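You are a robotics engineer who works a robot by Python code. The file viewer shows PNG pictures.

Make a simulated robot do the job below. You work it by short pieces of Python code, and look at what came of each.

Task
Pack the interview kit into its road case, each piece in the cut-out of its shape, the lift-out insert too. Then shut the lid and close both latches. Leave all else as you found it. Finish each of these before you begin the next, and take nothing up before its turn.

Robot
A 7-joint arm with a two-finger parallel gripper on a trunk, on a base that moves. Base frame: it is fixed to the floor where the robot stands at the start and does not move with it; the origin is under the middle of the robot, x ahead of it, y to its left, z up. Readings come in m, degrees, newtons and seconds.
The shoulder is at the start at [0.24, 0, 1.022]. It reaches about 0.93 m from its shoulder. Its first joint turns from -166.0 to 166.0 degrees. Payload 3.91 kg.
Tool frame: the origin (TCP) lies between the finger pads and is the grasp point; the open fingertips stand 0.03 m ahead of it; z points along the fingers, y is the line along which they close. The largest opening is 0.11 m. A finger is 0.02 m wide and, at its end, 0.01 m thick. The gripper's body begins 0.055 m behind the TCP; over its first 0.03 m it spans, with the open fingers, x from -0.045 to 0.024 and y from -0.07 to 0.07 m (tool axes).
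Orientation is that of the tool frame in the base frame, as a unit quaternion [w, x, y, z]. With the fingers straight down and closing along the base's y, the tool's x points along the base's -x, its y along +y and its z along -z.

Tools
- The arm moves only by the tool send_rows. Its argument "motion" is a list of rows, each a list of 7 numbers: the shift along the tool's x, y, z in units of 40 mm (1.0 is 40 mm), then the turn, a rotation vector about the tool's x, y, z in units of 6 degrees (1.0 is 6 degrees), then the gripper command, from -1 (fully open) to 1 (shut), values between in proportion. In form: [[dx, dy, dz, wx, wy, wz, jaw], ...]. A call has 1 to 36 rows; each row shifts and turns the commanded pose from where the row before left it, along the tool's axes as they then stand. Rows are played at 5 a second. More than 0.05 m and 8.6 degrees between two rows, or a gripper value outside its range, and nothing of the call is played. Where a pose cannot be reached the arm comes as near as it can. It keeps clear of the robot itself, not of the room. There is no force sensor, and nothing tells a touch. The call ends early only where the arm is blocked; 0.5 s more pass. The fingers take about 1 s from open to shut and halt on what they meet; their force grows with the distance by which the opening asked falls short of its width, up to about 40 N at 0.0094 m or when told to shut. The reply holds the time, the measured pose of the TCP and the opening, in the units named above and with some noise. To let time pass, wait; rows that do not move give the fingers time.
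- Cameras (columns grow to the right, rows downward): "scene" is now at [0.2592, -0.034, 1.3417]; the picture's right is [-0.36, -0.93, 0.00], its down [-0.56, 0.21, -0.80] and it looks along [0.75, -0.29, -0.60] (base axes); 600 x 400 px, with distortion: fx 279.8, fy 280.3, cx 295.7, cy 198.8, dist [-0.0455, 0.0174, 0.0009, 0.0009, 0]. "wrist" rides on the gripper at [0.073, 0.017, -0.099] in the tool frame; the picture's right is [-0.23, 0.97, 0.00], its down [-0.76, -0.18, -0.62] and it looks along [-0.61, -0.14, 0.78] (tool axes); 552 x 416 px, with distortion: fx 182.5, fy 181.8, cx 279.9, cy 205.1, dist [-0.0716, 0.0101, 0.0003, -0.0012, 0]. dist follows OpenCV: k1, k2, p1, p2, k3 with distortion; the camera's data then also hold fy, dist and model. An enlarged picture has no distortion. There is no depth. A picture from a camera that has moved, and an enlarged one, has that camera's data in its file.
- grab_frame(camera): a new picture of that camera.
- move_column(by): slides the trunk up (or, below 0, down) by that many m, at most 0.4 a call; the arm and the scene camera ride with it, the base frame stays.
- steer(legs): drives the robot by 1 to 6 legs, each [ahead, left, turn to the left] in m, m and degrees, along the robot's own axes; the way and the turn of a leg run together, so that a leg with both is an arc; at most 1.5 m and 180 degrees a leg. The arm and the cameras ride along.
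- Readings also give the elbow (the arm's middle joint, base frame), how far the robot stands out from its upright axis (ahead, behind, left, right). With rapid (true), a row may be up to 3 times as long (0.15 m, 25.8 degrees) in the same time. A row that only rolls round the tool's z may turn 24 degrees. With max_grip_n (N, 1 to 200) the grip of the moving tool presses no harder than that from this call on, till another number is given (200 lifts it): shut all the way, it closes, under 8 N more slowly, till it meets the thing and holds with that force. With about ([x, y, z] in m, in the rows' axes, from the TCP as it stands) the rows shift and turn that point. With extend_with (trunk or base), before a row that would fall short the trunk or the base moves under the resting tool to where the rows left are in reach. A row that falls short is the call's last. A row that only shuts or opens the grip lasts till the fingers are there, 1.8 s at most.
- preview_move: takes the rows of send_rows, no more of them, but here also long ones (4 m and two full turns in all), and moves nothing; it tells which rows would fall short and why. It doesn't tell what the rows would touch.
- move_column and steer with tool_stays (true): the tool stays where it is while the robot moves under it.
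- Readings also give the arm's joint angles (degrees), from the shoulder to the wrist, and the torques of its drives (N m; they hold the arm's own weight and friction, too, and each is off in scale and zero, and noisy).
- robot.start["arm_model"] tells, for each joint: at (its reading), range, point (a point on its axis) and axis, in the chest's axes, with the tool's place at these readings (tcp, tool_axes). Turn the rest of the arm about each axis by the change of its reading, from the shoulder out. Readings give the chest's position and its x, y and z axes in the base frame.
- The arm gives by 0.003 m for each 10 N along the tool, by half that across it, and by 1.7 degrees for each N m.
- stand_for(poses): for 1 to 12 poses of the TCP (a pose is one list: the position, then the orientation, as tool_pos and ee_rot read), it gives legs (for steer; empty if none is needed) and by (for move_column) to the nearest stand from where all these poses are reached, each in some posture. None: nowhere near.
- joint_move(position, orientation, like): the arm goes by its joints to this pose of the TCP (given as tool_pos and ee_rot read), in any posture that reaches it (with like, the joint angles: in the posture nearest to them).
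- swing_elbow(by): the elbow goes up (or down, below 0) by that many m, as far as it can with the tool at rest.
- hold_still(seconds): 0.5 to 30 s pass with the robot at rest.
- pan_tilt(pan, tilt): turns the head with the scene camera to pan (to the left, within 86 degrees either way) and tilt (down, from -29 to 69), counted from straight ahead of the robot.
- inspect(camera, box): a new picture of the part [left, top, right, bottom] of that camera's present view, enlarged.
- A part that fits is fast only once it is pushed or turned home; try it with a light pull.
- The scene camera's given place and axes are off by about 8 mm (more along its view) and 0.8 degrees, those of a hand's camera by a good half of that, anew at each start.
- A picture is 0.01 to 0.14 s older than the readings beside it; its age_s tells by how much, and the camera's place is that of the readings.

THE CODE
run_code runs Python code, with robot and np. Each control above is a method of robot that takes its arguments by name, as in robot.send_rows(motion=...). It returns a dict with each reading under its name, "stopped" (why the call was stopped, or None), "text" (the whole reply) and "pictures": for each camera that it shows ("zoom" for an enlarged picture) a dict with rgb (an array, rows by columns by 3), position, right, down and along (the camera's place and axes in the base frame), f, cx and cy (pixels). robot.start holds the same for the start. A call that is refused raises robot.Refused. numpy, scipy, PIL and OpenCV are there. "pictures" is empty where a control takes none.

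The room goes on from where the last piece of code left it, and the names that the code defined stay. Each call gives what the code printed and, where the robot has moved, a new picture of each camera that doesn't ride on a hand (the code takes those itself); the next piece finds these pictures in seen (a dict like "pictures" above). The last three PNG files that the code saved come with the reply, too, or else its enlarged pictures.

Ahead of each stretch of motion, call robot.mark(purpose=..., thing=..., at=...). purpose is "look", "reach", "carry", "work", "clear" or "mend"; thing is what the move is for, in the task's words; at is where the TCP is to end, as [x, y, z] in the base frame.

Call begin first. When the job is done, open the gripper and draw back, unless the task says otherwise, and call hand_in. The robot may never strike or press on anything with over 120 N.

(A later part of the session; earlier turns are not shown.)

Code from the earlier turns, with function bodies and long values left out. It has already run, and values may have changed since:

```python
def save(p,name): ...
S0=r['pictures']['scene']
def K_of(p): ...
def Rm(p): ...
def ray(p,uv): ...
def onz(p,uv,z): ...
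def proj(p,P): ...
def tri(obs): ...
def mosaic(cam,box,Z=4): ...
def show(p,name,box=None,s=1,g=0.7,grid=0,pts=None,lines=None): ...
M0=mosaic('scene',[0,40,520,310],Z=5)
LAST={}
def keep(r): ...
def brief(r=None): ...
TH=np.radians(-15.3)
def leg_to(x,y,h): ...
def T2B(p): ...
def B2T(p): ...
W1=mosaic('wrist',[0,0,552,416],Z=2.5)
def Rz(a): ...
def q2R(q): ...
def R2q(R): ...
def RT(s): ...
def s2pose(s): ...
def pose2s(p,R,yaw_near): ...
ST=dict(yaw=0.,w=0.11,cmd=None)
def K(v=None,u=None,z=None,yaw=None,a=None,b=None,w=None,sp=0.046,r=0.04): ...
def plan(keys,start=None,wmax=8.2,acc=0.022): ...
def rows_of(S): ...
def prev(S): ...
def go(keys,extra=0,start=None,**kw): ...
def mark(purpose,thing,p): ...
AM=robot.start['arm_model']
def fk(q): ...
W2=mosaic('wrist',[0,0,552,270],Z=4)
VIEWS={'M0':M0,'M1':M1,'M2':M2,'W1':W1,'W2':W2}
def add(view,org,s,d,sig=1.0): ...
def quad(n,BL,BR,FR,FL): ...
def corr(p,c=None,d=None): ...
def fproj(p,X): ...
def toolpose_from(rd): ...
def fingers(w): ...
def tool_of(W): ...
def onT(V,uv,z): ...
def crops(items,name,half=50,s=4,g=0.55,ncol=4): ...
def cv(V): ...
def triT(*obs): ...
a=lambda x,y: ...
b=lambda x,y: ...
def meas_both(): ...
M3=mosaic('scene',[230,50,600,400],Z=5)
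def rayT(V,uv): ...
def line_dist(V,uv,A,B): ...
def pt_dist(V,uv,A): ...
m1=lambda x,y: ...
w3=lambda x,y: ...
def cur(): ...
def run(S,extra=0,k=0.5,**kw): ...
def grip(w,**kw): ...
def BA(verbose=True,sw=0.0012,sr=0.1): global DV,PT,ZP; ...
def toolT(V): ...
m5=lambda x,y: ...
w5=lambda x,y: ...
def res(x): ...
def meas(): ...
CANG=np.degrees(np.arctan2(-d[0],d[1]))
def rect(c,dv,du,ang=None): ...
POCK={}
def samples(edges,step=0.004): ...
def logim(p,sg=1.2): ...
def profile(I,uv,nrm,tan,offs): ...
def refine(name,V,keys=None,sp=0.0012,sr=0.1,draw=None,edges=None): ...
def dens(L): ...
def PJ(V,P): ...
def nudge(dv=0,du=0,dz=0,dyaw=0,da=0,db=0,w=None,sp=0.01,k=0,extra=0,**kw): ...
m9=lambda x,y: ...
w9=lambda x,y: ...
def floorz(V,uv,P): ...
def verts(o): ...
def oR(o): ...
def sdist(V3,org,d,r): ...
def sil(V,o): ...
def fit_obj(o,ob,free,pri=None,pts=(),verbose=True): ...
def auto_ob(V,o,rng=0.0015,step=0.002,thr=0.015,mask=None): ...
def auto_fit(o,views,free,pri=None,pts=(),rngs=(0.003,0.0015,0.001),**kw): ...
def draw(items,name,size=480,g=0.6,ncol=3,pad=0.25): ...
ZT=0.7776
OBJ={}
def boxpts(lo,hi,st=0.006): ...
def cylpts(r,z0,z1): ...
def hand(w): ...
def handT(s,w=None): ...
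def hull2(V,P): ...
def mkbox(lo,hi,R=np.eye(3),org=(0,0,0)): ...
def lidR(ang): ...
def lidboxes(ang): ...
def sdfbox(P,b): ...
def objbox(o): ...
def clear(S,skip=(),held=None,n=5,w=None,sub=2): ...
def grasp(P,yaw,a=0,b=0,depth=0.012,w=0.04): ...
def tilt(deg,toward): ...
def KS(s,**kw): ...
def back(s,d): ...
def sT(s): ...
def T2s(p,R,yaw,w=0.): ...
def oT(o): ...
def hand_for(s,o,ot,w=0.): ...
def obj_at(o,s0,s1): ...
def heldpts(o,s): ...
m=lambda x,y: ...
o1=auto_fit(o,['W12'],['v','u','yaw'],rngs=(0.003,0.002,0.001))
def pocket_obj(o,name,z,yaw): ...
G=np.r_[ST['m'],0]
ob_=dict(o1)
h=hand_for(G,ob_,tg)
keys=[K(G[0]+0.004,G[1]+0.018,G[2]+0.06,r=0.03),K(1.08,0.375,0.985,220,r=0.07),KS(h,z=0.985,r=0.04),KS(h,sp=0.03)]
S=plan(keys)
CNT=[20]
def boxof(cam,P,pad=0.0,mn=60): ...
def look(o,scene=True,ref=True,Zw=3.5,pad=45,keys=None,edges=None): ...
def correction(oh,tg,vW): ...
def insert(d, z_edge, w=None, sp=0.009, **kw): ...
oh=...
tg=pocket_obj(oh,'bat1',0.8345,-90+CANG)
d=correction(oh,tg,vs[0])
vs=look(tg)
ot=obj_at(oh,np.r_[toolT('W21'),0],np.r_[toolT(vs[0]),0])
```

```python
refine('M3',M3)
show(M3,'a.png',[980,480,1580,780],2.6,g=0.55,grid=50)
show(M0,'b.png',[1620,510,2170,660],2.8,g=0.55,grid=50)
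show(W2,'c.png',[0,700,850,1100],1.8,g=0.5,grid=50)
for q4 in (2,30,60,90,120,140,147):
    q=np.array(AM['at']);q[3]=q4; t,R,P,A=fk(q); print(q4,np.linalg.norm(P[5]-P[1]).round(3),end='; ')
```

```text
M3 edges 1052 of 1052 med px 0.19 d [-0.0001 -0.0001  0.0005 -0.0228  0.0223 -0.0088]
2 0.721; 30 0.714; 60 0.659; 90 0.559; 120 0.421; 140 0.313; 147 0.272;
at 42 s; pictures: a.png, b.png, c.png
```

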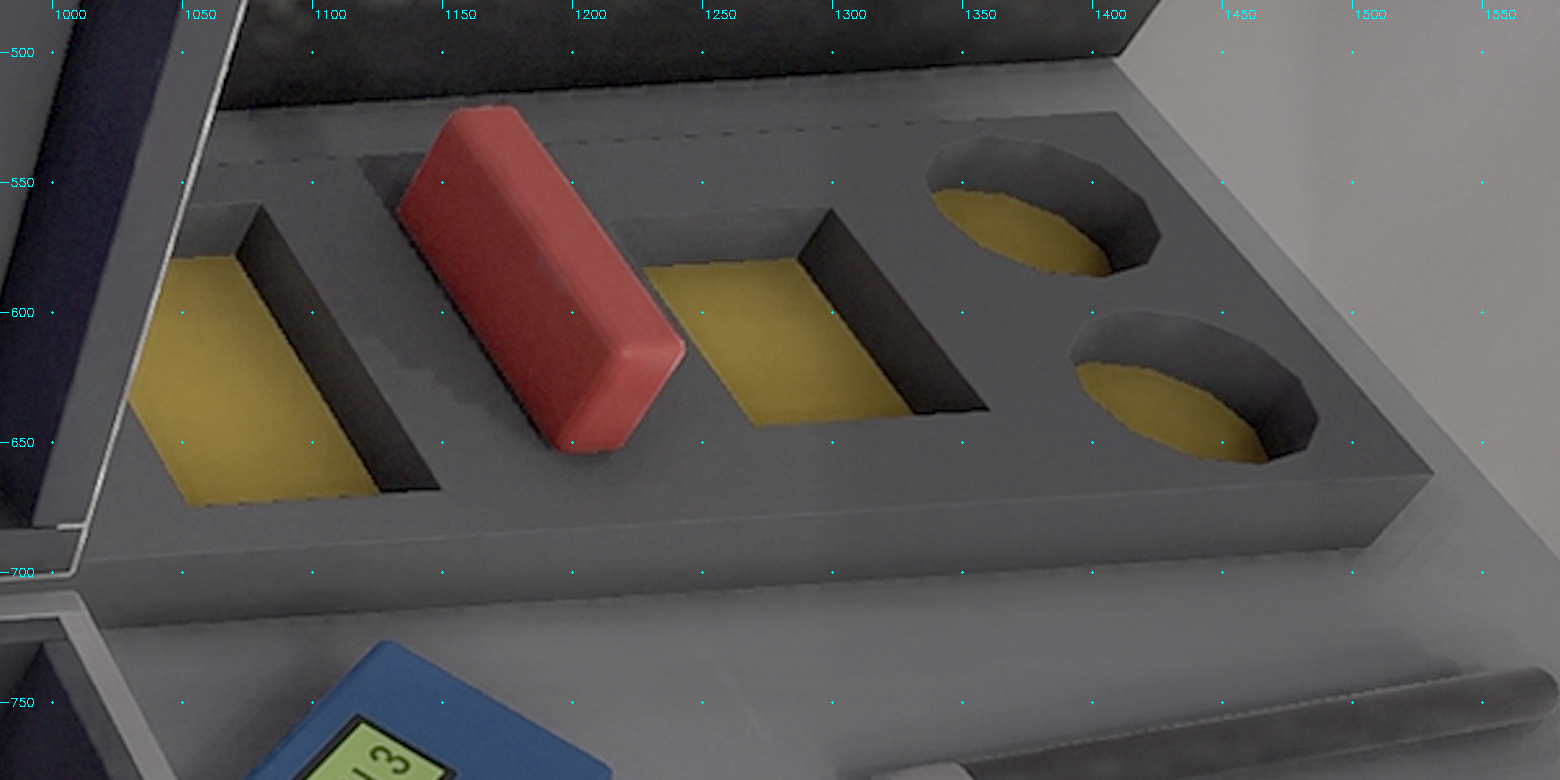

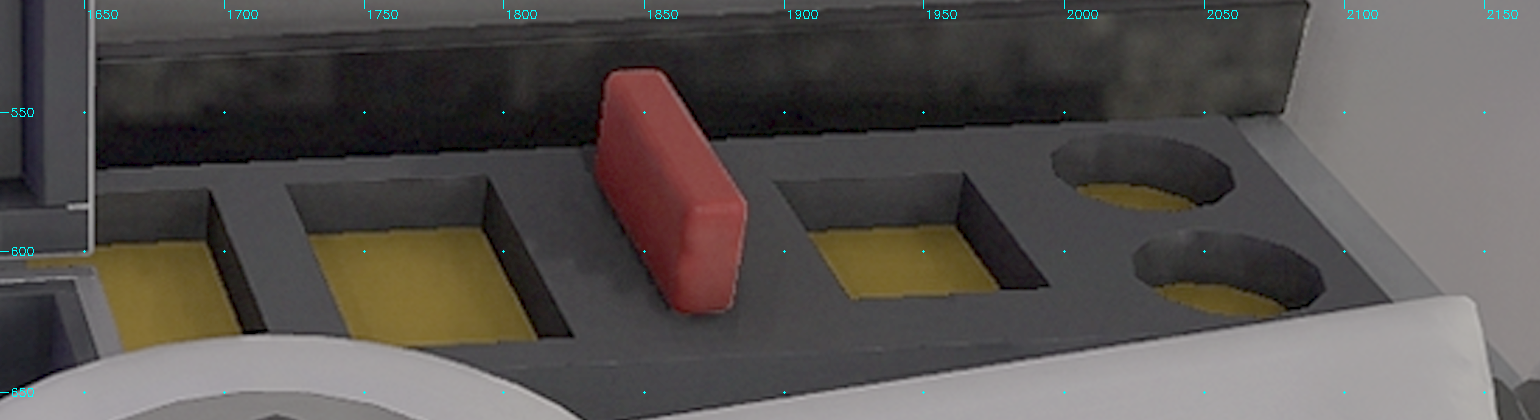

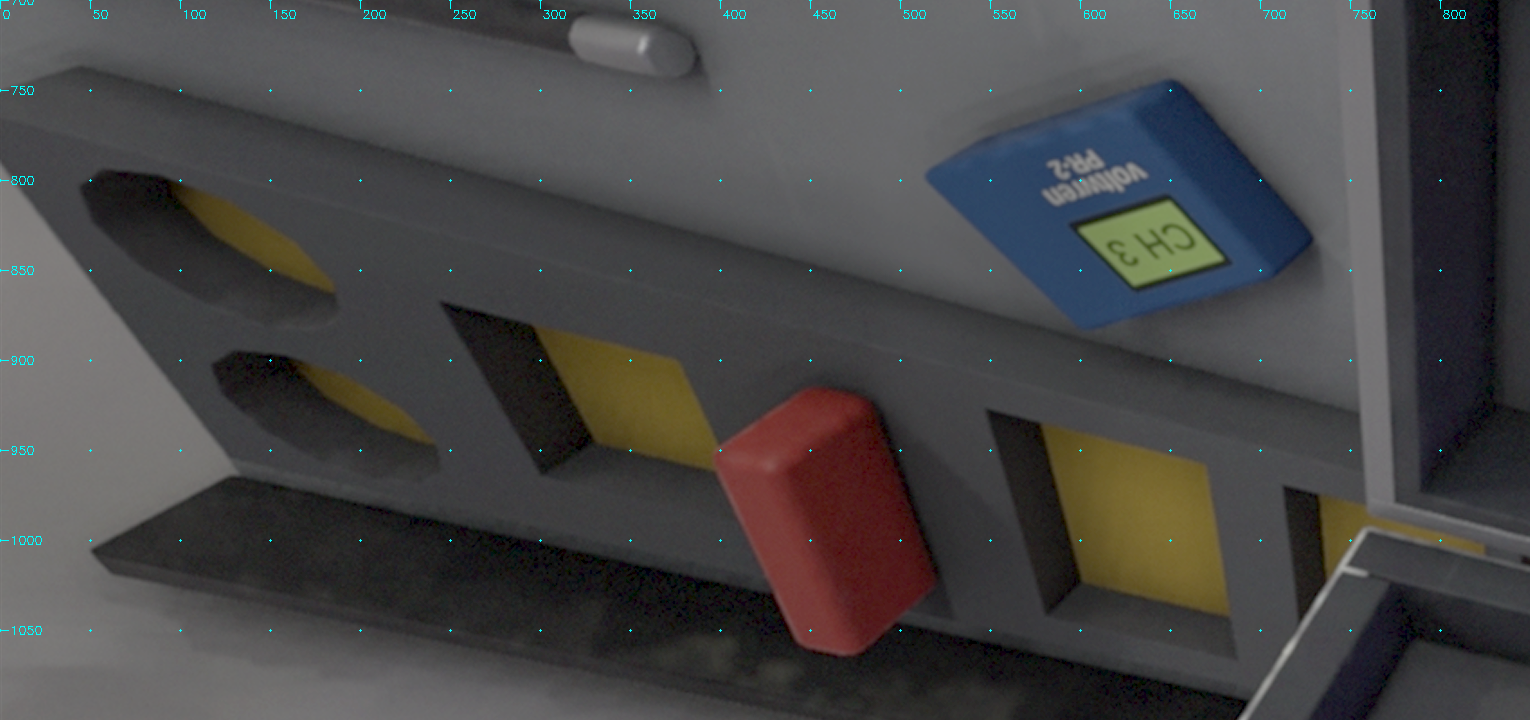

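```python
a=lambda x,y:('M3',np.array([980,480])+np.array([x,y])/2.6); b=lambda x,y:('M0',np.array([1620,510])+np.array([x,y])/2.8); c=lambda x,y:('W2',np.array([0,700])+np.array([x,y])/1.8)
for n,ob in {'rxBR':(a(832,208),b(964,172),c(541,475)),'rxFR':(a(990,410),b(1050,286),c(439,301)),'rxFL':(a(756,427),b(851,299),c(680,361)),'rxBRf':(a(797,259),b(958,224),c(595,443)),
  'p2BR':(a(262,203),b(487,175),c(1046,615)),'p2FR':(a(441,489),b(575,337),c(986,408)),'p2FL':(a(191,507),c(1206,464)),'p2BRf':(a(236,256),b(481,226),c(1081,582)),'p2BL':(b(284,184),c(1238,660)),'iBR':(a(1116,112),b(1226,116)),'iFRbot':(a(1368,546),c(80,66))}.items(): print(n,triT(*ob))
print(onT('M3',a(1435,473)[1],0.803))
refine('M0',M0)
m3=lambda x,y:('M3',np.array([x,y])/0.8+[0,400]); w1=lambda x,y:('W1',np.array([380,300])+np.array([x,y])/2.4)
for n,(q,z) in {'psu':((1205,418),.815),'plug':((1345,378),.815),'rx':((912,306),.80),'bp2':((1040,545),.80),'xlr':((1321,528),.845),'flag':((1478,538),.825),'tin1':((1138,816),.797),'tin2':((1440,762),.797),'bat2':((1378,812),.823),'ant2a':((1050,312),.785),'ant2b':((1262,277),.785)}.items(): print(n,onT('M3',m3(*q)[1],z))
print('ant1',onT('M0',[[424,1139],[759,1122]+np.array([450,0])][1],0.785),onT('M0',(874,1139),0.785),'bp1',onT('M1',(975,1145),0.80))
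```

```text
rxBR (array([ 1.3008, -0.4344,  0.8047]), np.float64(0.5))
rxFR (array([ 1.2274, -0.4339,  0.8047]), np.float64(0.9))
rxFL (array([ 1.228 , -0.3759,  0.8038]), np.float64(1.1))
rxBRf (array([ 1.3029, -0.4362,  0.786 ]), np.float64(1.1))
p2BR (array([ 1.3163, -0.2921,  0.8039]), np.float64(0.1))
p2FR (array([ 1.2148, -0.292 ,  0.8034]), np.float64(0.4))
p2FL (array([ 1.2107, -0.2275,  0.8071]), np.float64(0.3))
p2BRf (array([ 1.315 , -0.2914,  0.7876]), np.float64(0.7))
p2BL (array([ 1.317, -0.23 ,  0.804]), np.float64(0.0))
iBR (array([ 1.3307, -0.5281,  0.8039]), np.float64(0.3))
iFRbot (array([ 1.1985, -0.5277,  0.7784]), np.float64(0.6))
[ 1.1989 -0.5288  0.803 ]
M0 edges 855 of 1052 med px 0.2 d [-0.0001  0.0002  0.0005  0.0179  0.006  -0.0083]
psu [ 1.0097 -0.3822  0.815 ]
plug [ 1.032  -0.4943  0.815 ]
rx [ 1.1291 -0.2475  0.8   ]
bp2 [ 0.9383 -0.2401  0.8   ]
xlr [ 0.9144 -0.3707  0.845 ]
flag [ 0.9093 -0.479   0.825 ]
tin1 [ 0.7844 -0.2117  0.797 ]
tin2 [ 0.7972 -0.3896  0.797 ]
bat2 [ 0.7708 -0.314   0.823 ]
ant2a [ 1.126  -0.3576  0.785 ]
ant2b [ 1.1446 -0.5339  0.785 ]
ant1 [0.7668 0.1498 0.785 ] [0.7723 0.32   0.785 ] bp1 [0.9609 0.3781 0.8   ]
at 42 s; pictures: none, as the robot has not moved
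```

```python
S0['cam']='scene'; VIEWS['S0']=S0
print('skirting foot',onT('S0',[(471,262),(520,320),(590,398)],0)); print('right leg foot',onT('S0',[(407,362),(414,361)],0))
print('back wall/right wall corner',onT('M3',np.array([1362,330])/.8+[0,400],0))
show(S0,'a.png',[330,200,600,400],4,g=0.6,grid=20)
```

```text
skirting foot [[ 1.3053 -1.1515  0.    ]
 [ 0.9158 -1.1766  0.    ]
 [ 0.5733 -1.2094  0.    ]]
right leg foot [[ 0.7823 -0.5171  0.    ]
 [ 0.7831 -0.5505  0.    ]]
back wall/right wall corner [ 1.6234 -1.576   0.    ]
at 42 s; pictures: a.png
```

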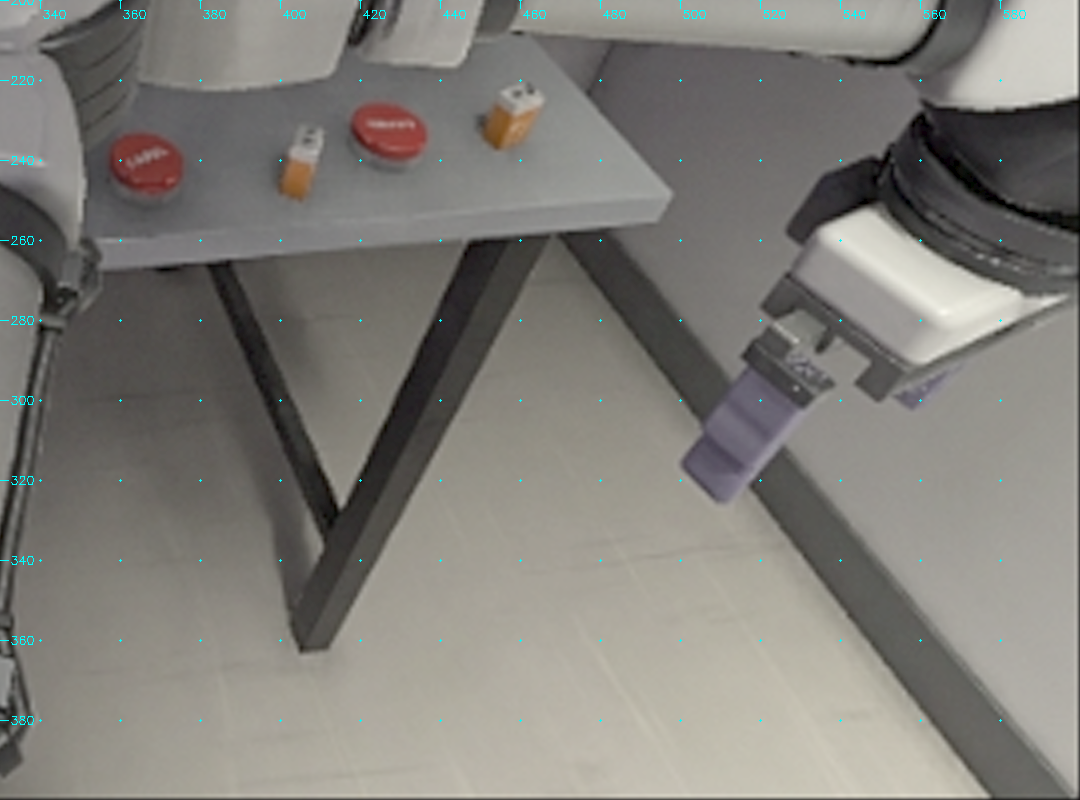

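```python
def init(t,v,u,yaw,L,W,H,r=0.003): return dict(t=t,v=v,u=u,z=ZT,yaw=yaw,L=L,W=W,H=H,r=r)
P=lambda f,l:[f(*q) for q in l]
OBJ['psu']=fit_obj(init('box',1.01,-.382,-60,.07,.046,.035),P(m3,[(1128,423),(1150,407),(1200,388),(1245,403),(1268,425),(1260,449),(1200,478),(1150,478),(1125,456)])+P(w1,[(745,790),(800,748),(860,724),(905,755),(926,810),(870,862),(815,883),(765,858)]),['v','u','yaw','L','W','H'])
OBJ['plug']=fit_obj(init('box',1.032,-.494,-30,.104,.038,.038),P(m3,[(1295,338),(1345,324),(1383,370),(1390,420),(1375,462),(1325,467),(1284,420),(1280,380)])+P(w1,[(655,778),(668,840),(645,940)]),['v','u','yaw','L','W','H'],pri={'L':(.104,.001),'W':(.0375,.001)})
OBJ['rx']=fit_obj(init('box',1.129,-.2475,-45,.07,.055,.022),P(m3,[(880,286),(862,307),(940,281),(962,320),(935,350),(885,352)])+[c(*q) for q in[(960,150),(1080,106),(1240,150),(1290,262),(1180,303),(1010,256)]],['v','u','yaw','L','W','H'])
OBJ['bp2']=fit_obj(init('box',0.938,-.24,-45,.098,.06,.022),P(m3,[(1060,487),(1095,505),(1090,555),(1060,620),(990,505),(975,530),(1015,633)])+P(w1,[(1050,595),(1130,510),(1230,518),(1240,618),(1160,700),(1065,702)]),['v','u','yaw','L','W','H'])
OBJ['xlr']=fit_obj(init('cyl',0.914,-.371,0,.021,.021,.07,0.001),P(m3,[(1260,544),(1290,523),(1318,516),(1338,530),(1315,552),(1275,582),(1245,595),(1227,578)])+P(w1,[(748,708),(770,733),(800,715),(812,660),(762,640),(795,588)]),['v','u','L','H'])
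OBJ['tin1']=fit_obj(init('cyl',0.784,-.2117,0,.052,.052,.02,0.002),P(m3,[(1120,766),(1195,830),(1140,874),(1070,805),(1170,782),(1090,853)])+P(w1,[(1145,87),(1229,185),(1140,279),(1060,195)]),['v','u','L','H'])
OBJ['tin2']=fit_obj(init('cyl',0.797,-.3896,0,.052,.052,.02,0.002),P(m3,[(1420,715),(1503,780),(1450,819),(1366,758)])+P(w1,[(600,268),(528,345),(620,435),(694,360)]),['v','u','L','H'])
OBJ['bp1']=fit_obj(init('box',0.961,.378,0,.098,.06,.022),[('M1',q) for q in[(960,1050),(1010,1047),(1043,1100),(1036,1220),(1000,1255),(940,1258),(606,0)][:-1]]+[('M1',(908,1200)),('M1',(920,1090))]+[('M0',q) for q in[(870,839),(910,838),(812,890),(790,925),(830,968),(870,966),(912,915)]],['v','u','yaw','L','W','H'])
draw([(V,OBJ[k]) for k,V in(('psu','M3'),('psu','W1'),('plug','M3'),('rx','M3'),('rx','W2'),('bp2','M3'),('bp2','W1'),('xlr','M3'),('tin1','M3'),('tin2','W1'),('bp1','M1'),('bp1','M0'))],'a.png',size=380,ncol=4)
```

```text
{'v': (1.0111, 0.0004), 'u': (-0.3848, 0.0005), 'yaw': (-61.0037, 0.8361), 'L': (0.0701, 0.001), 'W': (0.0521, 0.0007), 'H': (0.0336, 0.0009)} n 17 med mm 0.75 max 6.5
{'v': (1.0307, 0.0004), 'u': (-0.499, 0.0005), 'yaw': (-32.1211, 0.4379), 'L': (0.1037, 0.0008), 'W': (0.0376, 0.0006), 'H': (0.039, 0.0007)} n 11 med mm 0.58 max 1.6
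{'v': (1.1286, 0.002), 'u': (-0.2493, 0.0018), 'yaw': (-52.1866, 1.2989), 'L': (0.0692, 0.0053), 'W': (0.0548, 0.001), 'H': (0.0251, 0.0043)} n 12 med mm 0.65 max 1.8
{'v': (0.9385, 0.0004), 'u': (-0.2358, 0.0004), 'yaw': (-47.1532, 0.4467), 'L': (0.0956, 0.001), 'W': (0.0541, 0.0005), 'H': (0.0301, 0.0006)} n 13 med mm 0.44 max 2.8
{'v': (0.9147, 0.0003), 'u': (-0.3692, 0.0004), 'L': (0.0192, 0.0004), 'H': (0.0686, 0.0006)} n 14 med mm 0.49 max 1.0
{'v': (0.7842, 0.0003), 'u': (-0.2117, 0.0002), 'L': (0.0486, 0.0004), 'H': (0.0265, 0.0012)} n 10 med mm 0.31 max 1.6
{'v': (0.7968, 0.0002), 'u': (-0.3912, 0.0004), 'L': (0.0491, 0.0005), 'H': (0.0239, 0.001)} n 8 med mm 0.05 max 0.4
{'v': (0.9639, 0.0003), 'u': (0.3786, 0.0002), 'yaw': (-1.4467, 0.3095), 'L': (0.0993, 0.0006), 'W': (0.058, 0.0004), 'H': (0.0246, 0.0005)} n 15 med mm 0.31 max 1.2
at 42 s; pictures: a.png
```

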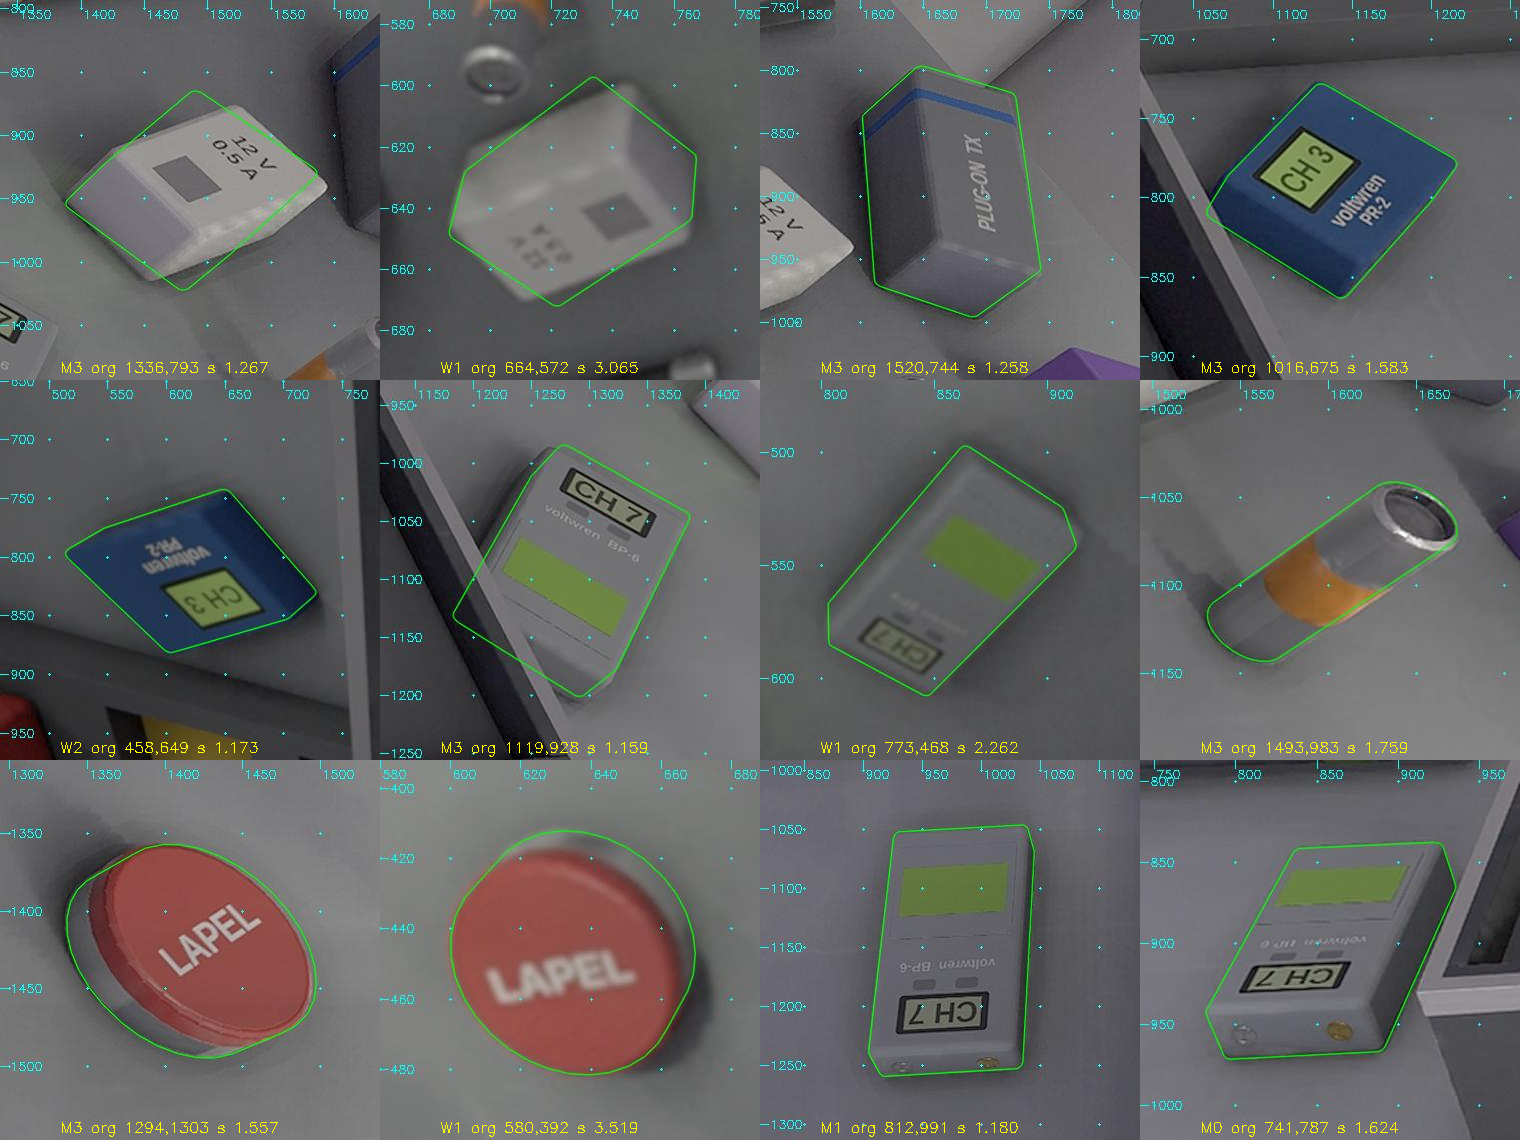

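```python
def base_T():
    x,y,h=LAST['robot x, y, heading']; return B2T([x,y,0])[:2],h-np.degrees(TH)
def drive(v,u,h=0,**kw):
    g=T2B([v,u,0]); m0=meas(); off=ST['cmd'][:6]-m0; L=leg_to(g[0],g[1],h+np.degrees(TH)); r=keep(robot.steer(legs=[L],**kw)); ST['yaw']+=0 if kw.get('tool_stays') else L[2]
    m=meas(); ST['m']=m; ST['cmd'][:6]=m; print('drive',np.round(L,3),r['stopped'],'t',r['time'],'base',base_T(),'tool',m,'q',r['joint angles'],r['trunk travel left (down, up)']); return r
mark('clear','9 V battery',[0.94,0.19,1.0]); grip(0.036)
c=cur(); go([K(c[0]+0.008,None,c[2]+0.04,sp=0.035,r=0.02),K(0.94,0.19,1.0,190,0,0,0.088)])
mark('reach','12 V power supply',[1.011,-0.385,0.83])
drive(0.39,-0.30,0)
keep(robot.pan_tilt(pan=8,tilt=52))
W23=mosaic('wrist',[40,0,520,275],Z=4); VIEWS['W23']=W23; show(W23,'a.png',None,0.7,g=0.6,grid=200)
M23=mosaic('scene',[0,60,600,400],Z=5); VIEWS['M23']=M23; show(M23,'b.png',None,0.5,g=0.65,grid=200)
```

```text
grip: t 42.5 width 0.0359 at [  0.8742   0.2393   0.8964 180.2041  -0.1245  19.5425] 
t 44.2 rows 6 at [  0.9394   0.1884   1.0016 189.8869  -0.1564  -0.0272] err mm [-0.6 -1.6  1.6] deg [-0.11 -0.16 -0.03] width 0.0885 
  q [-55.4, 100.5, 79.4, 137.9, 75.1, 89.1, -93.0] elbow [0.865 0.541 1.204] tau [-0.22, 12.72, -6.94, -0.3, 0.01, -0.06, -0.08]
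drive [-0.009 -0.572 -0.3  ] None t 48.9 base (array([ 0.3898, -0.2981]), np.float64(0.6000000000000032)) tool [  0.9341  -0.3808   1.0007 189.8333  -0.1497  -0.0326] q [-55.4, 100.5, 79.5, 137.8, 75.2, 89.1, -92.9] [-0.645, 0.037]
at 50 s; pictures: scene, a.png, b.png
```

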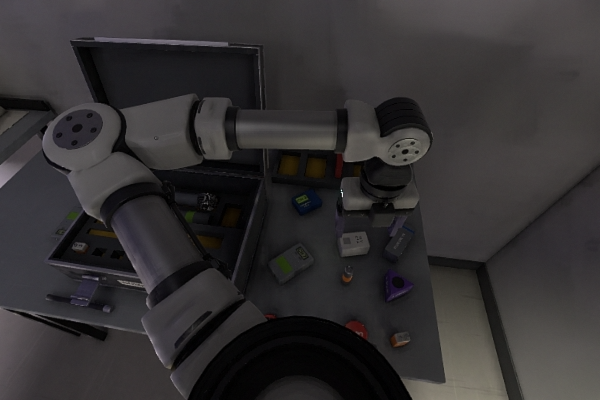

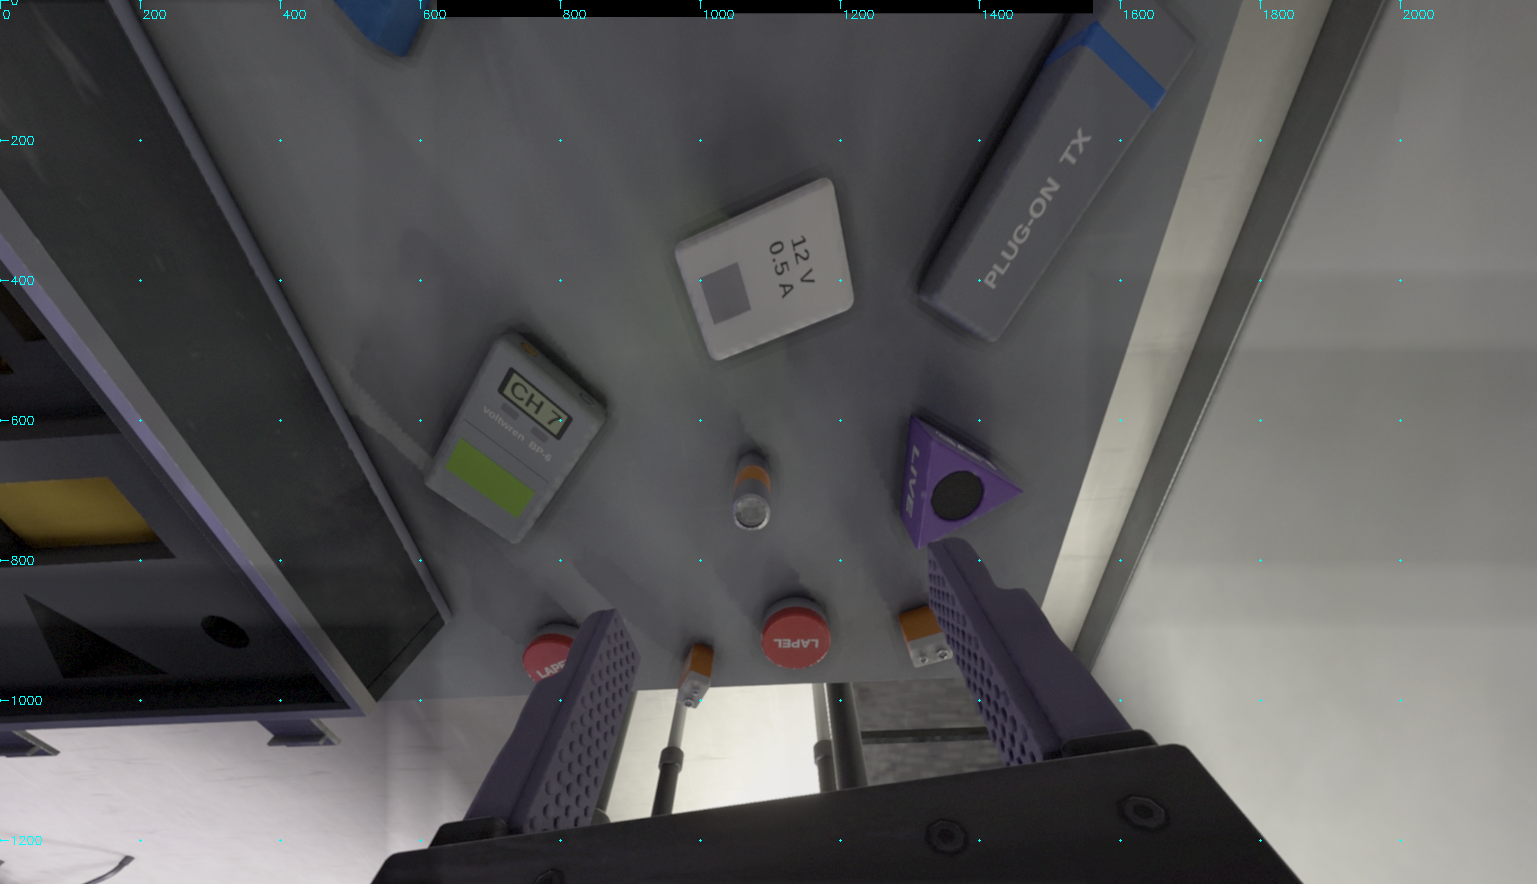

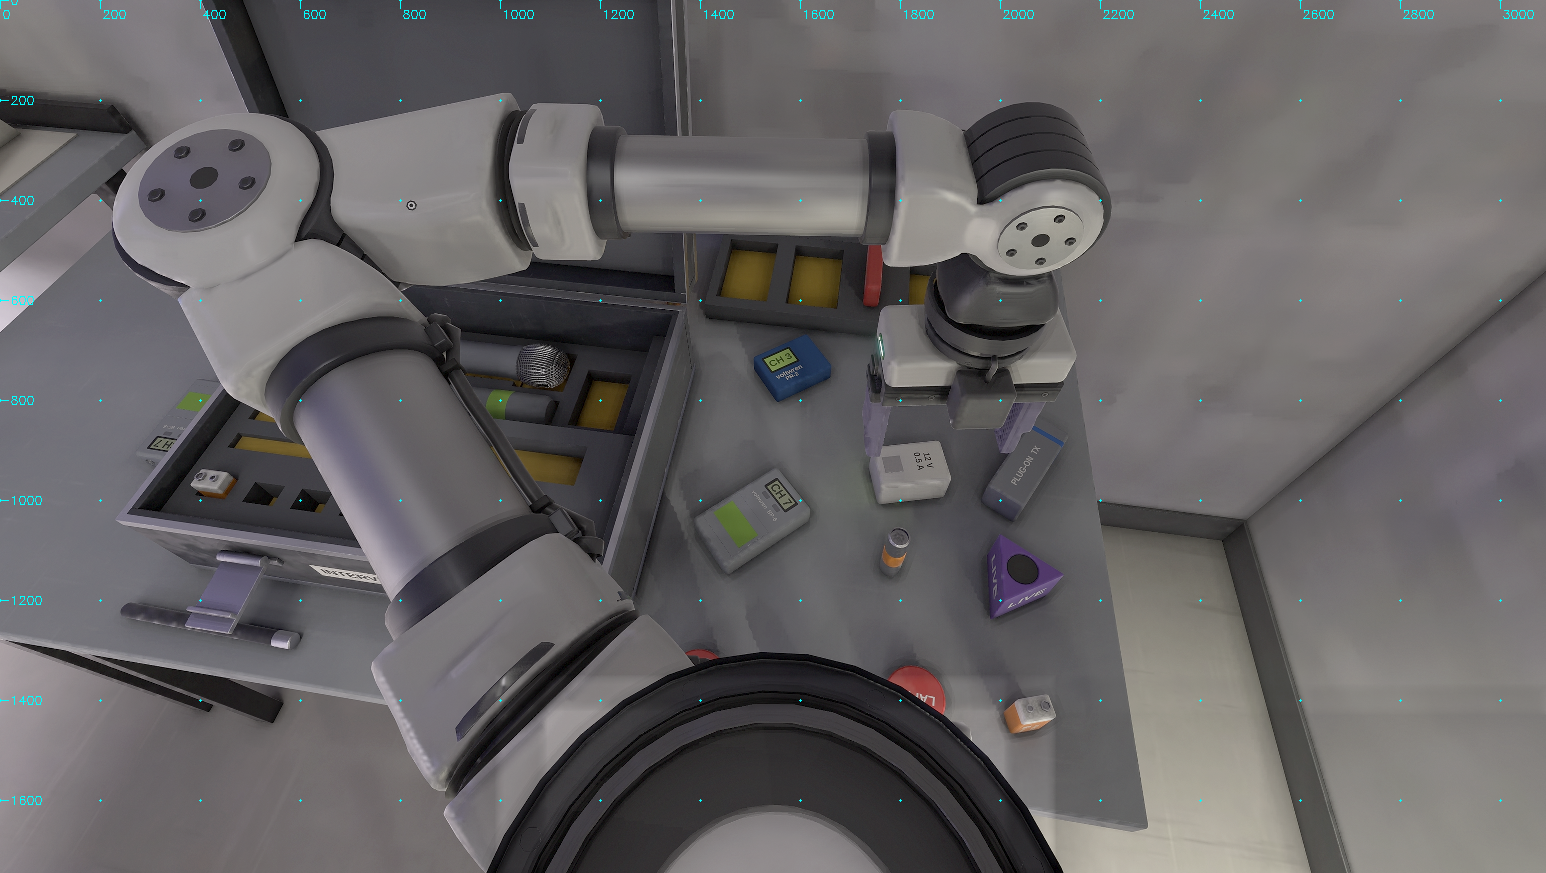

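```python
refine('M23',M23); refine('W23',W23,sp=0.0015); refine('W1',W1); 
OBJ['psu'].update(yaw=-80,L=.07,W=.046,H=.034)
w=lambda x,y:('W23',np.array([x,y])/0.7)
OBJ['psu']=fit_obj(OBJ['psu'],P(w,[(720,222),(800,186),(840,220),(851,280),(810,325),(750,350),(698,325),(682,275)])+P(m3,[(1128,423),(1150,407),(1200,388),(1245,403),(1268,425),(1260,449),(1200,478),(1150,478),(1125,456)]),['v','u','yaw','L','W','H'])
OBJ['bp2'].update(L=.099,W=.058,H=.025)
OBJ['flag']=fit_obj(init('tri',0.909,-.479,-100,.064,.064,.045,0.0015),P(w,[(960,443),(1000,472),(1000,505),(945,534),(907,540),(904,470)])+P(m3,[(1385,517),(1460,511),(1395,582),(1460,605),(1500,568)]),['v','u','yaw','L','H'])
OBJ['bat2']=dict(OBJ['psu'],v=.7708,u=-.3125,yaw=5,L=.026,W=.0165,H=.0453,r=.0015); OBJ['bat3']=dict(OBJ['bat2'],v=.795,u=-.483,yaw=-70)
for k,fr,vs in(('psu','v u yaw L W H',['M3','M23','W23','W1']),('plug','v u yaw L W H',['M3','M23','W23']),('rx','v u yaw L W H',['M3','M23','W2']),('bp2','v u yaw L W H',['M23','W23','W1']),('xlr','v u L H',['M3','M23','W23','W1']),('flag','v u yaw L H',['M3','M23','W23']),('tin1','v u L H',['M3','W1','M0']),('tin2','v u L H',['M3','W1','W23','M0']),('bat2','v u yaw',['M3','W1','W23','M0']),('bat3','v u yaw',['M23','W1','M0'])):
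    print(k,end=' '); OBJ[k]=auto_fit(OBJ[k],vs,fr.split(),rngs=(0.004,0.002,0.0012))
draw([(V,OBJ[k]) for k,V in(('psu','M3'),('psu','W23'),('psu','M23'),('plug','W23'),('rx','M23'),('bp2','W23'),('xlr','W23'),('flag','W23'),('flag','M23'),('tin2','W23'),('bat2','W23'),('bat3','M23'))],'a.png',size=380,ncol=4)
show(M23,'b.png',[1300,380,1900,720],2.5,g=0.55,grid=50)
```

```text
M23 edges 591 of 1052 med px 0.19 d [-0.0005 -0.0005  0.0005 -0.0138  0.0099 -0.0051]
W23 edges 208 of 232 med px 0.17 d [-0.0009 -0.001  -0.0016  0.1387 -0.0638 -0.0102]
W1 edges 678 of 873 med px 0.21 d [ 0.0007 -0.0007  0.0002 -0.0522  0.0083 -0.0231]
{'v': (1.0067, 0.0002), 'u': (-0.3828, 0.0002), 'yaw': (-74.1192, 0.4229), 'L': (0.07, 0.0004), 'W': (0.046, 0.0004), 'H': (0.0382, 0.0005)} n 17 med mm 0.37 max 1.5
{'v': (0.9078, 0.0002), 'u': (-0.4786, 0.0003), 'yaw': (-92.6686, 0.6887), 'L': (0.0625, 0.0005), 'H': (0.0484, 0.0005)} n 11 med mm 0.17 max 3.1
psu {'v': (1.0076, 0.0), 'u': (-0.3821, 0.0), 'yaw': (-75.013, 0.0613), 'L': (0.0693, 0.0001), 'W': (0.0456, 0.0), 'H': (0.0396, 0.0001)} n 534 med mm 0.26 max 2.4
plug {'v': (1.0298, 0.0), 'u': (-0.4985, 0.0), 'yaw': (-30.696, 0.0459), 'L': (0.1034, 0.0001), 'W': (0.0377, 0.0001), 'H': (0.038, 0.0001)} n 480 med mm 0.38 max 1.2
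rx {'v': (1.1296, 0.0), 'u': (-0.2489, 0.0), 'yaw': (-52.4472, 0.0594), 'L': (0.0714, 0.0001), 'W': (0.0557, 0.0001), 'H': (0.0243, 0.0001)} n 394 med mm 0.09 max 0.9
bp2 {'v': (0.9378, 0.0), 'u': (-0.2331, 0.0), 'yaw': (-46.6909, 0.05), 'L': (0.0992, 0.0001), 'W': (0.0579, 0.0001), 'H': (0.0256, 0.0001)} n 460 med mm 0.21 max 2.3
xlr {'v': (0.9139, 0.0), 'u': (-0.3681, 0.0), 'L': (0.0184, 0.0001), 'H': (0.0678, 0.0001)} n 267 med mm 0.36 max 2.2
flag {'v': (0.9081, 0.0), 'u': (-0.4778, 0.0), 'yaw': (-89.961, 0.0703), 'L': (0.0622, 0.0001), 'H': (0.0502, 0.0001)} n 352 med mm 0.17 max 1.3
tin1 {'v': (0.7848, 0.0), 'u': (-0.2116, 0.0), 'L': (0.049, 0.0001), 'H': (0.0242, 0.0001)} n 269 med mm 0.28 max 1.8
tin2 {'v': (0.7968, 0.0), 'u': (-0.3903, 0.0), 'L': (0.0486, 0.0001), 'H': (0.0245, 0.0001)} n 361 med mm 0.26 max 1.6
bat2 {'v': (0.7702, 0.0), 'u': (-0.312, 0.0001), 'yaw': (-11.0479, 0.3291)} n 205 med mm 0.44 max 1.6
bat3 {'v': (0.7975, 0.0), 'u': (-0.4814, 0.0001), 'yaw': (-73.0263, 0.2369)} n 204 med mm 0.25 max 1.6
at 50 s; pictures: a.png, b.png
```

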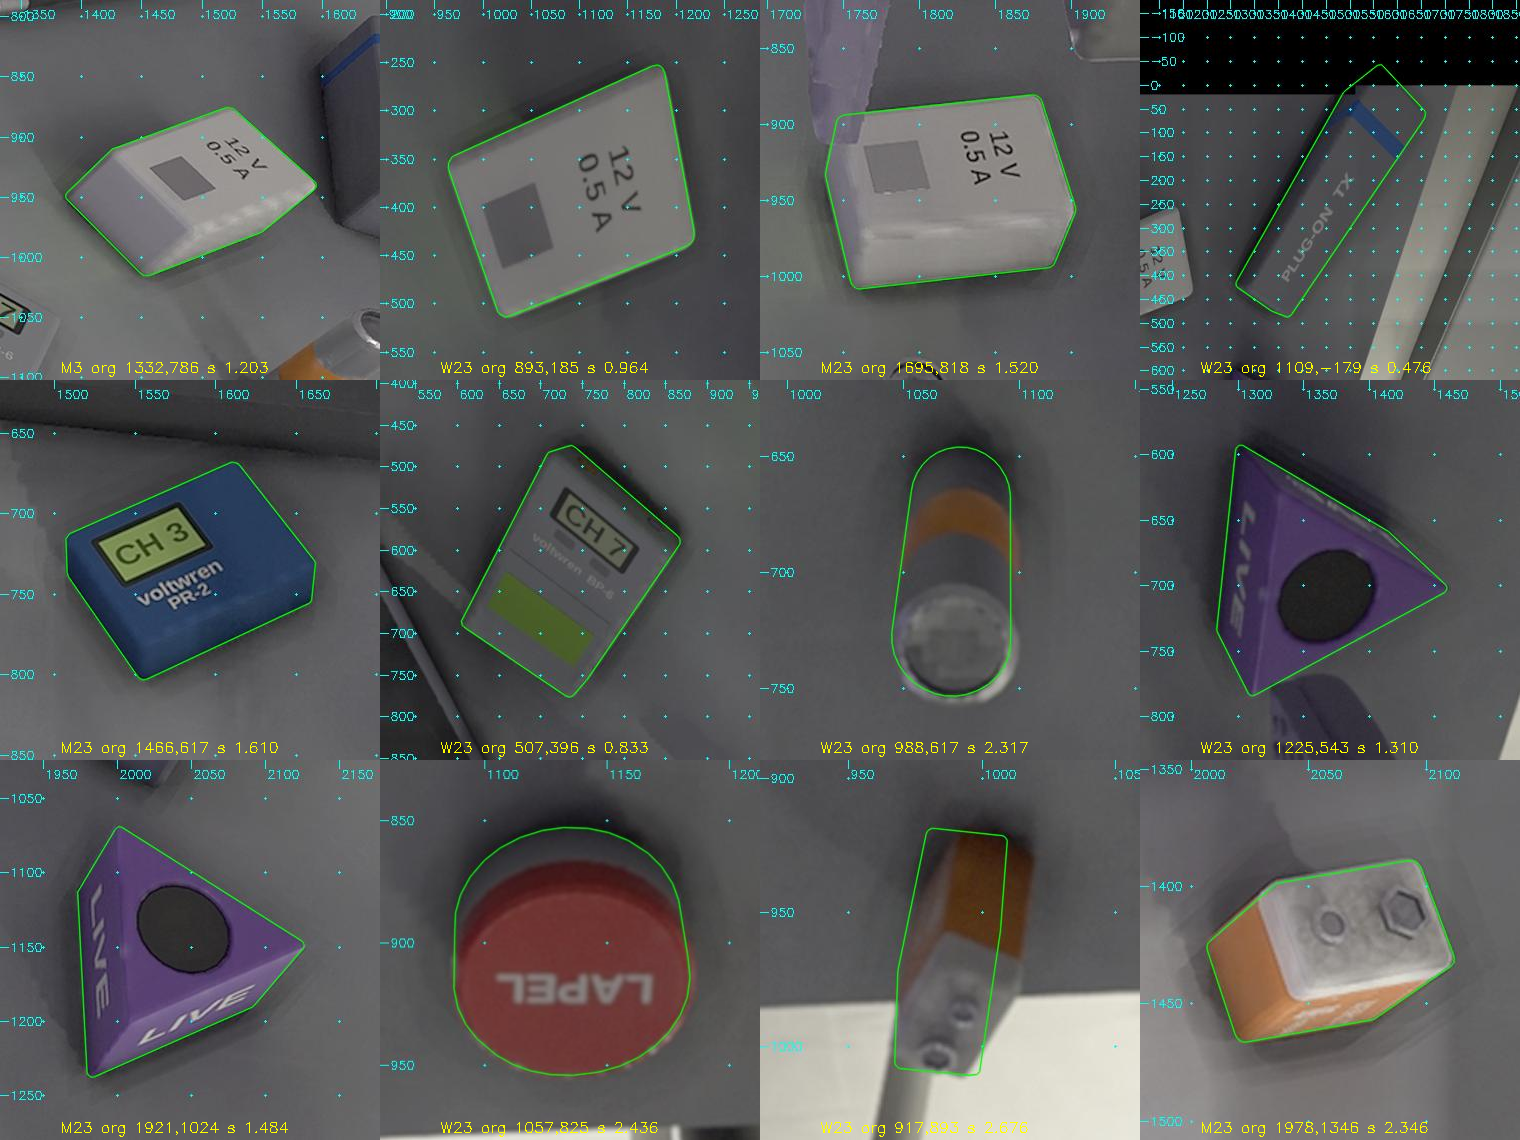

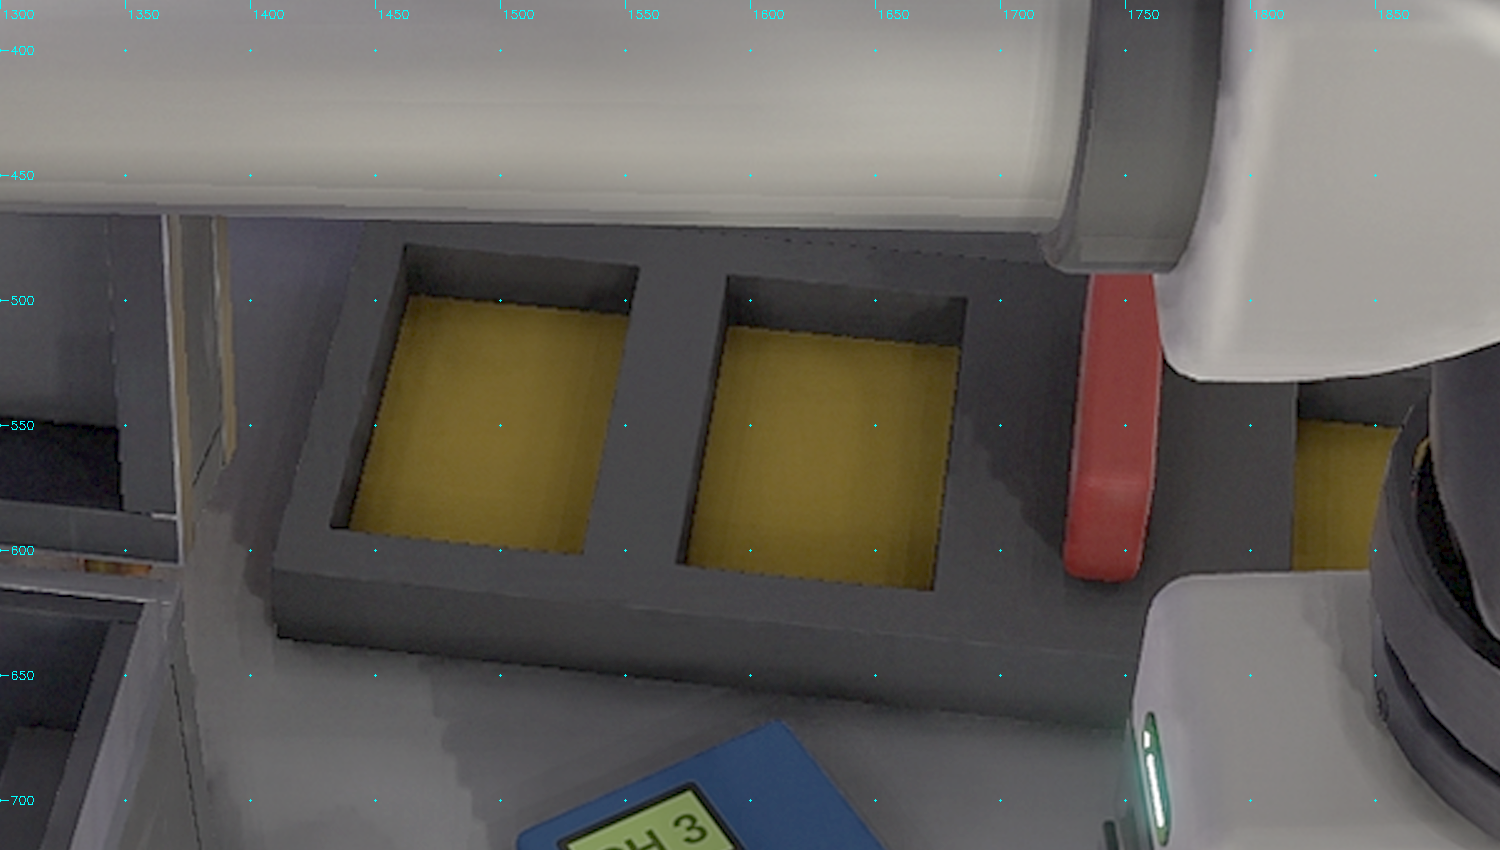

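```python
def topgrasp(o,yaw,depth,w,a=0,b=0): return np.array([o['v'],o['u'],o['z']+o['H']-depth+0.03,yaw,a,b,w])
o=OBJ['psu']; g=topgrasp(o,195,0.016,0.086)
keys=[KS(g,z=0.90,r=0.04),KS(g,z=0.855,r=0.01),KS(g,sp=0.02)]
S=plan(keys); clear(S,n=4)
mark('reach','12 V power supply',g); run(S)
def look_w(o=None,box=(130,40,440,275),Z=4):
    CNT[0]+=1; n=f'W{CNT[0]}'; VIEWS[n]=mosaic('wrist',list(box),Z=Z); return n
def intool(o,V):
    s=toolT(V); p,R=sT(s); c=np.array([o['v'],o['u'],o['z']+(o['H'] if o['t']!='rod' else o['W']/2)]); print('top centre in tool mm',np.round((c-p)@R*1000,1),'yaw obj-tool',round((o['yaw']-s[3]+45)%90-45,2)); return (c-p)@R
n=look_w(); o1=auto_fit(o,[n],['v','u','yaw']); intool(o1,n); draw([(n,o1)],'a.png',size=600)
```

```text
clear: [(('fing', 'psu'), 8.3, 5.0), (('fing', 'plug'), 21.8, 6.0), (('fing', 'table'), 23.6, 6.0), (('fing', 'bp2'), 52.6, 6.0)]
t 51.7 rows 6 at [  1.0081  -0.3832   0.8291 194.8967   0.1358   0.2041] err mm [ 0.5 -1.  -2. ] deg [-0.1   0.14  0.2 ] width 0.0862 
  q [-48.5, 87.5, 106.6, 123.4, 101.3, 77.8, -91.1] elbow [ 0.892 -0.049  1.118] tau [0.17, 14.07, -7.99, 3.21, -0.01, -0.05, -0.06]
{'v': (1.0077, 0.0), 'u': (-0.3832, 0.0), 'yaw': (-74.896, 0.1165)} n 140 med mm 0.07 max 0.5
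top centre in tool mm [-2.8 -0.1 12.2] yaw obj-tool 0.07
at 52 s; pictures: scene, a.png
```

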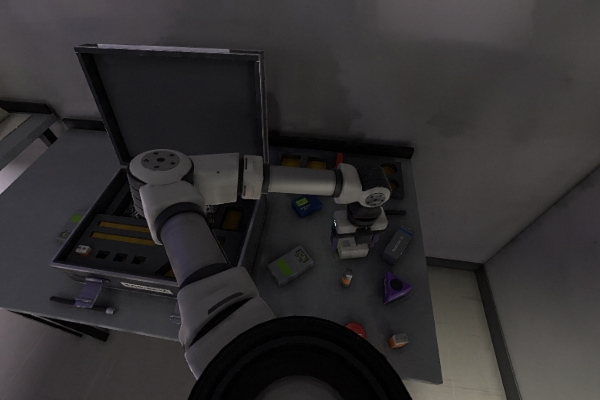

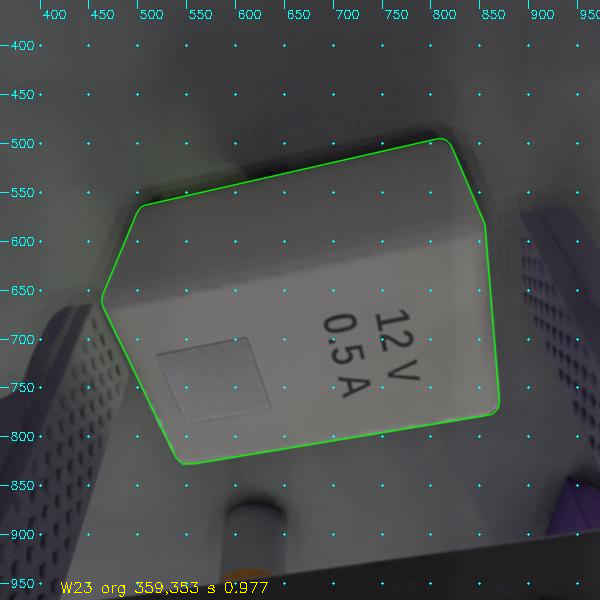

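```python
VIEWS['W23']=W23; CNT[0]=30
def held_fit(o,free=('v','u','z','yaw'),**kw):
    n=look_w(); s=np.r_[toolT(n),0]; o1=auto_fit(o,[n],list(free),pri={'z':(o['z'],0.0004)},**kw); intool(o1,n); return n,o1,s
w_=grip(0)
n,ob_,G=held_fit(OBJ['psu']); 
tg=pocket_obj(ob_,'psu',0.8133+0.008,CANG); h=hand_for(G,ob_,tg); print(h)
del OBJ['psu']
keys=[K(None,None,0.955,200,r=0.05),KS(h,z=0.965,r=0.04),KS(h,sp=0.03)]
S=plan(keys); clear(S,held=heldpts(ob_,G),w=0.07,n=7)
if abs(w_-0.069)<0.003:
    mark('carry','12 V power supply',h-[0,0,0.028,0,0,0,0]); run(S)
    oh=obj_at(ob_,G,ST['m']); vs=look(oh); oh=obj_at(ob_,G,toolT(vs[0])); print({k:round(float(oh[k]),4) for k in('v','u','z','yaw','a','b')},POCK['psu'][0])
    draw([(v,oh) for v in vs],'a.png',size=750,pad=0.4)
```

```text
grip: t 52.7 width 0.0691 at [  1.0073  -0.3817   0.8305 194.8647   0.128    0.1369] 
{'v': (1.0049, 0.0001), 'u': (-0.3821, 0.0), 'z': (0.7777, 0.0001), 'yaw': (-75.0387, 0.1184)} n 140 med mm 0.1 max 0.7
top centre in tool mm [-2.4 -0.2 12.8] yaw obj-tool -0.04
[  1.0415  -0.0519   0.8737 269.8739  -0.0833   0.0891   0.    ]
clear: [(('held', 'table'), 0.1, 0.0), (('held', 'foamL'), 8.0, 15.0), (('fing', 'caseB'), 16.5, 15.0), (('fing', 'foamF'), 18.0, 15.0), (('held', 'ledgeR'), 21.8, 14.0), (('fing', 'table'), 22.5, 0.0), (('held', 'caseR'), 26.3, 9.0)]
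t 56.1 rows 15 at [  1.0398  -0.0518   0.8744 269.9823  -0.2362  -0.1892] err mm [-1.7  0.2  0.7] deg [ 0.11 -0.15 -0.28] width 0.0691 
  q [-84.1, 91.9, 100.3, 107.7, 91.1, 79.4, -113.2] elbow [0.696 0.058 1.147] tau [0.31, 17.01, -9.48, 2.03, -0.13, 0.0, -0.07]
W32 edges 253 of 321 med px 0.56 d [-0.0016 -0.001  -0.0005 -0.1179 -0.0834  0.0407]
M32 edges 321 of 397 med px 0.21 d [-0.0004 -0.0004  0.0003 -0.0109 -0.0071  0.01  ]
{'v': 1.0397, 'u': -0.0528, 'z': 0.8224, 'yaw': -0.0936, 'a': -0.2646, 'b': -0.2888} [ 1.0413 -0.0543  0.8133]
at 56 s; pictures: scene, a.png
```

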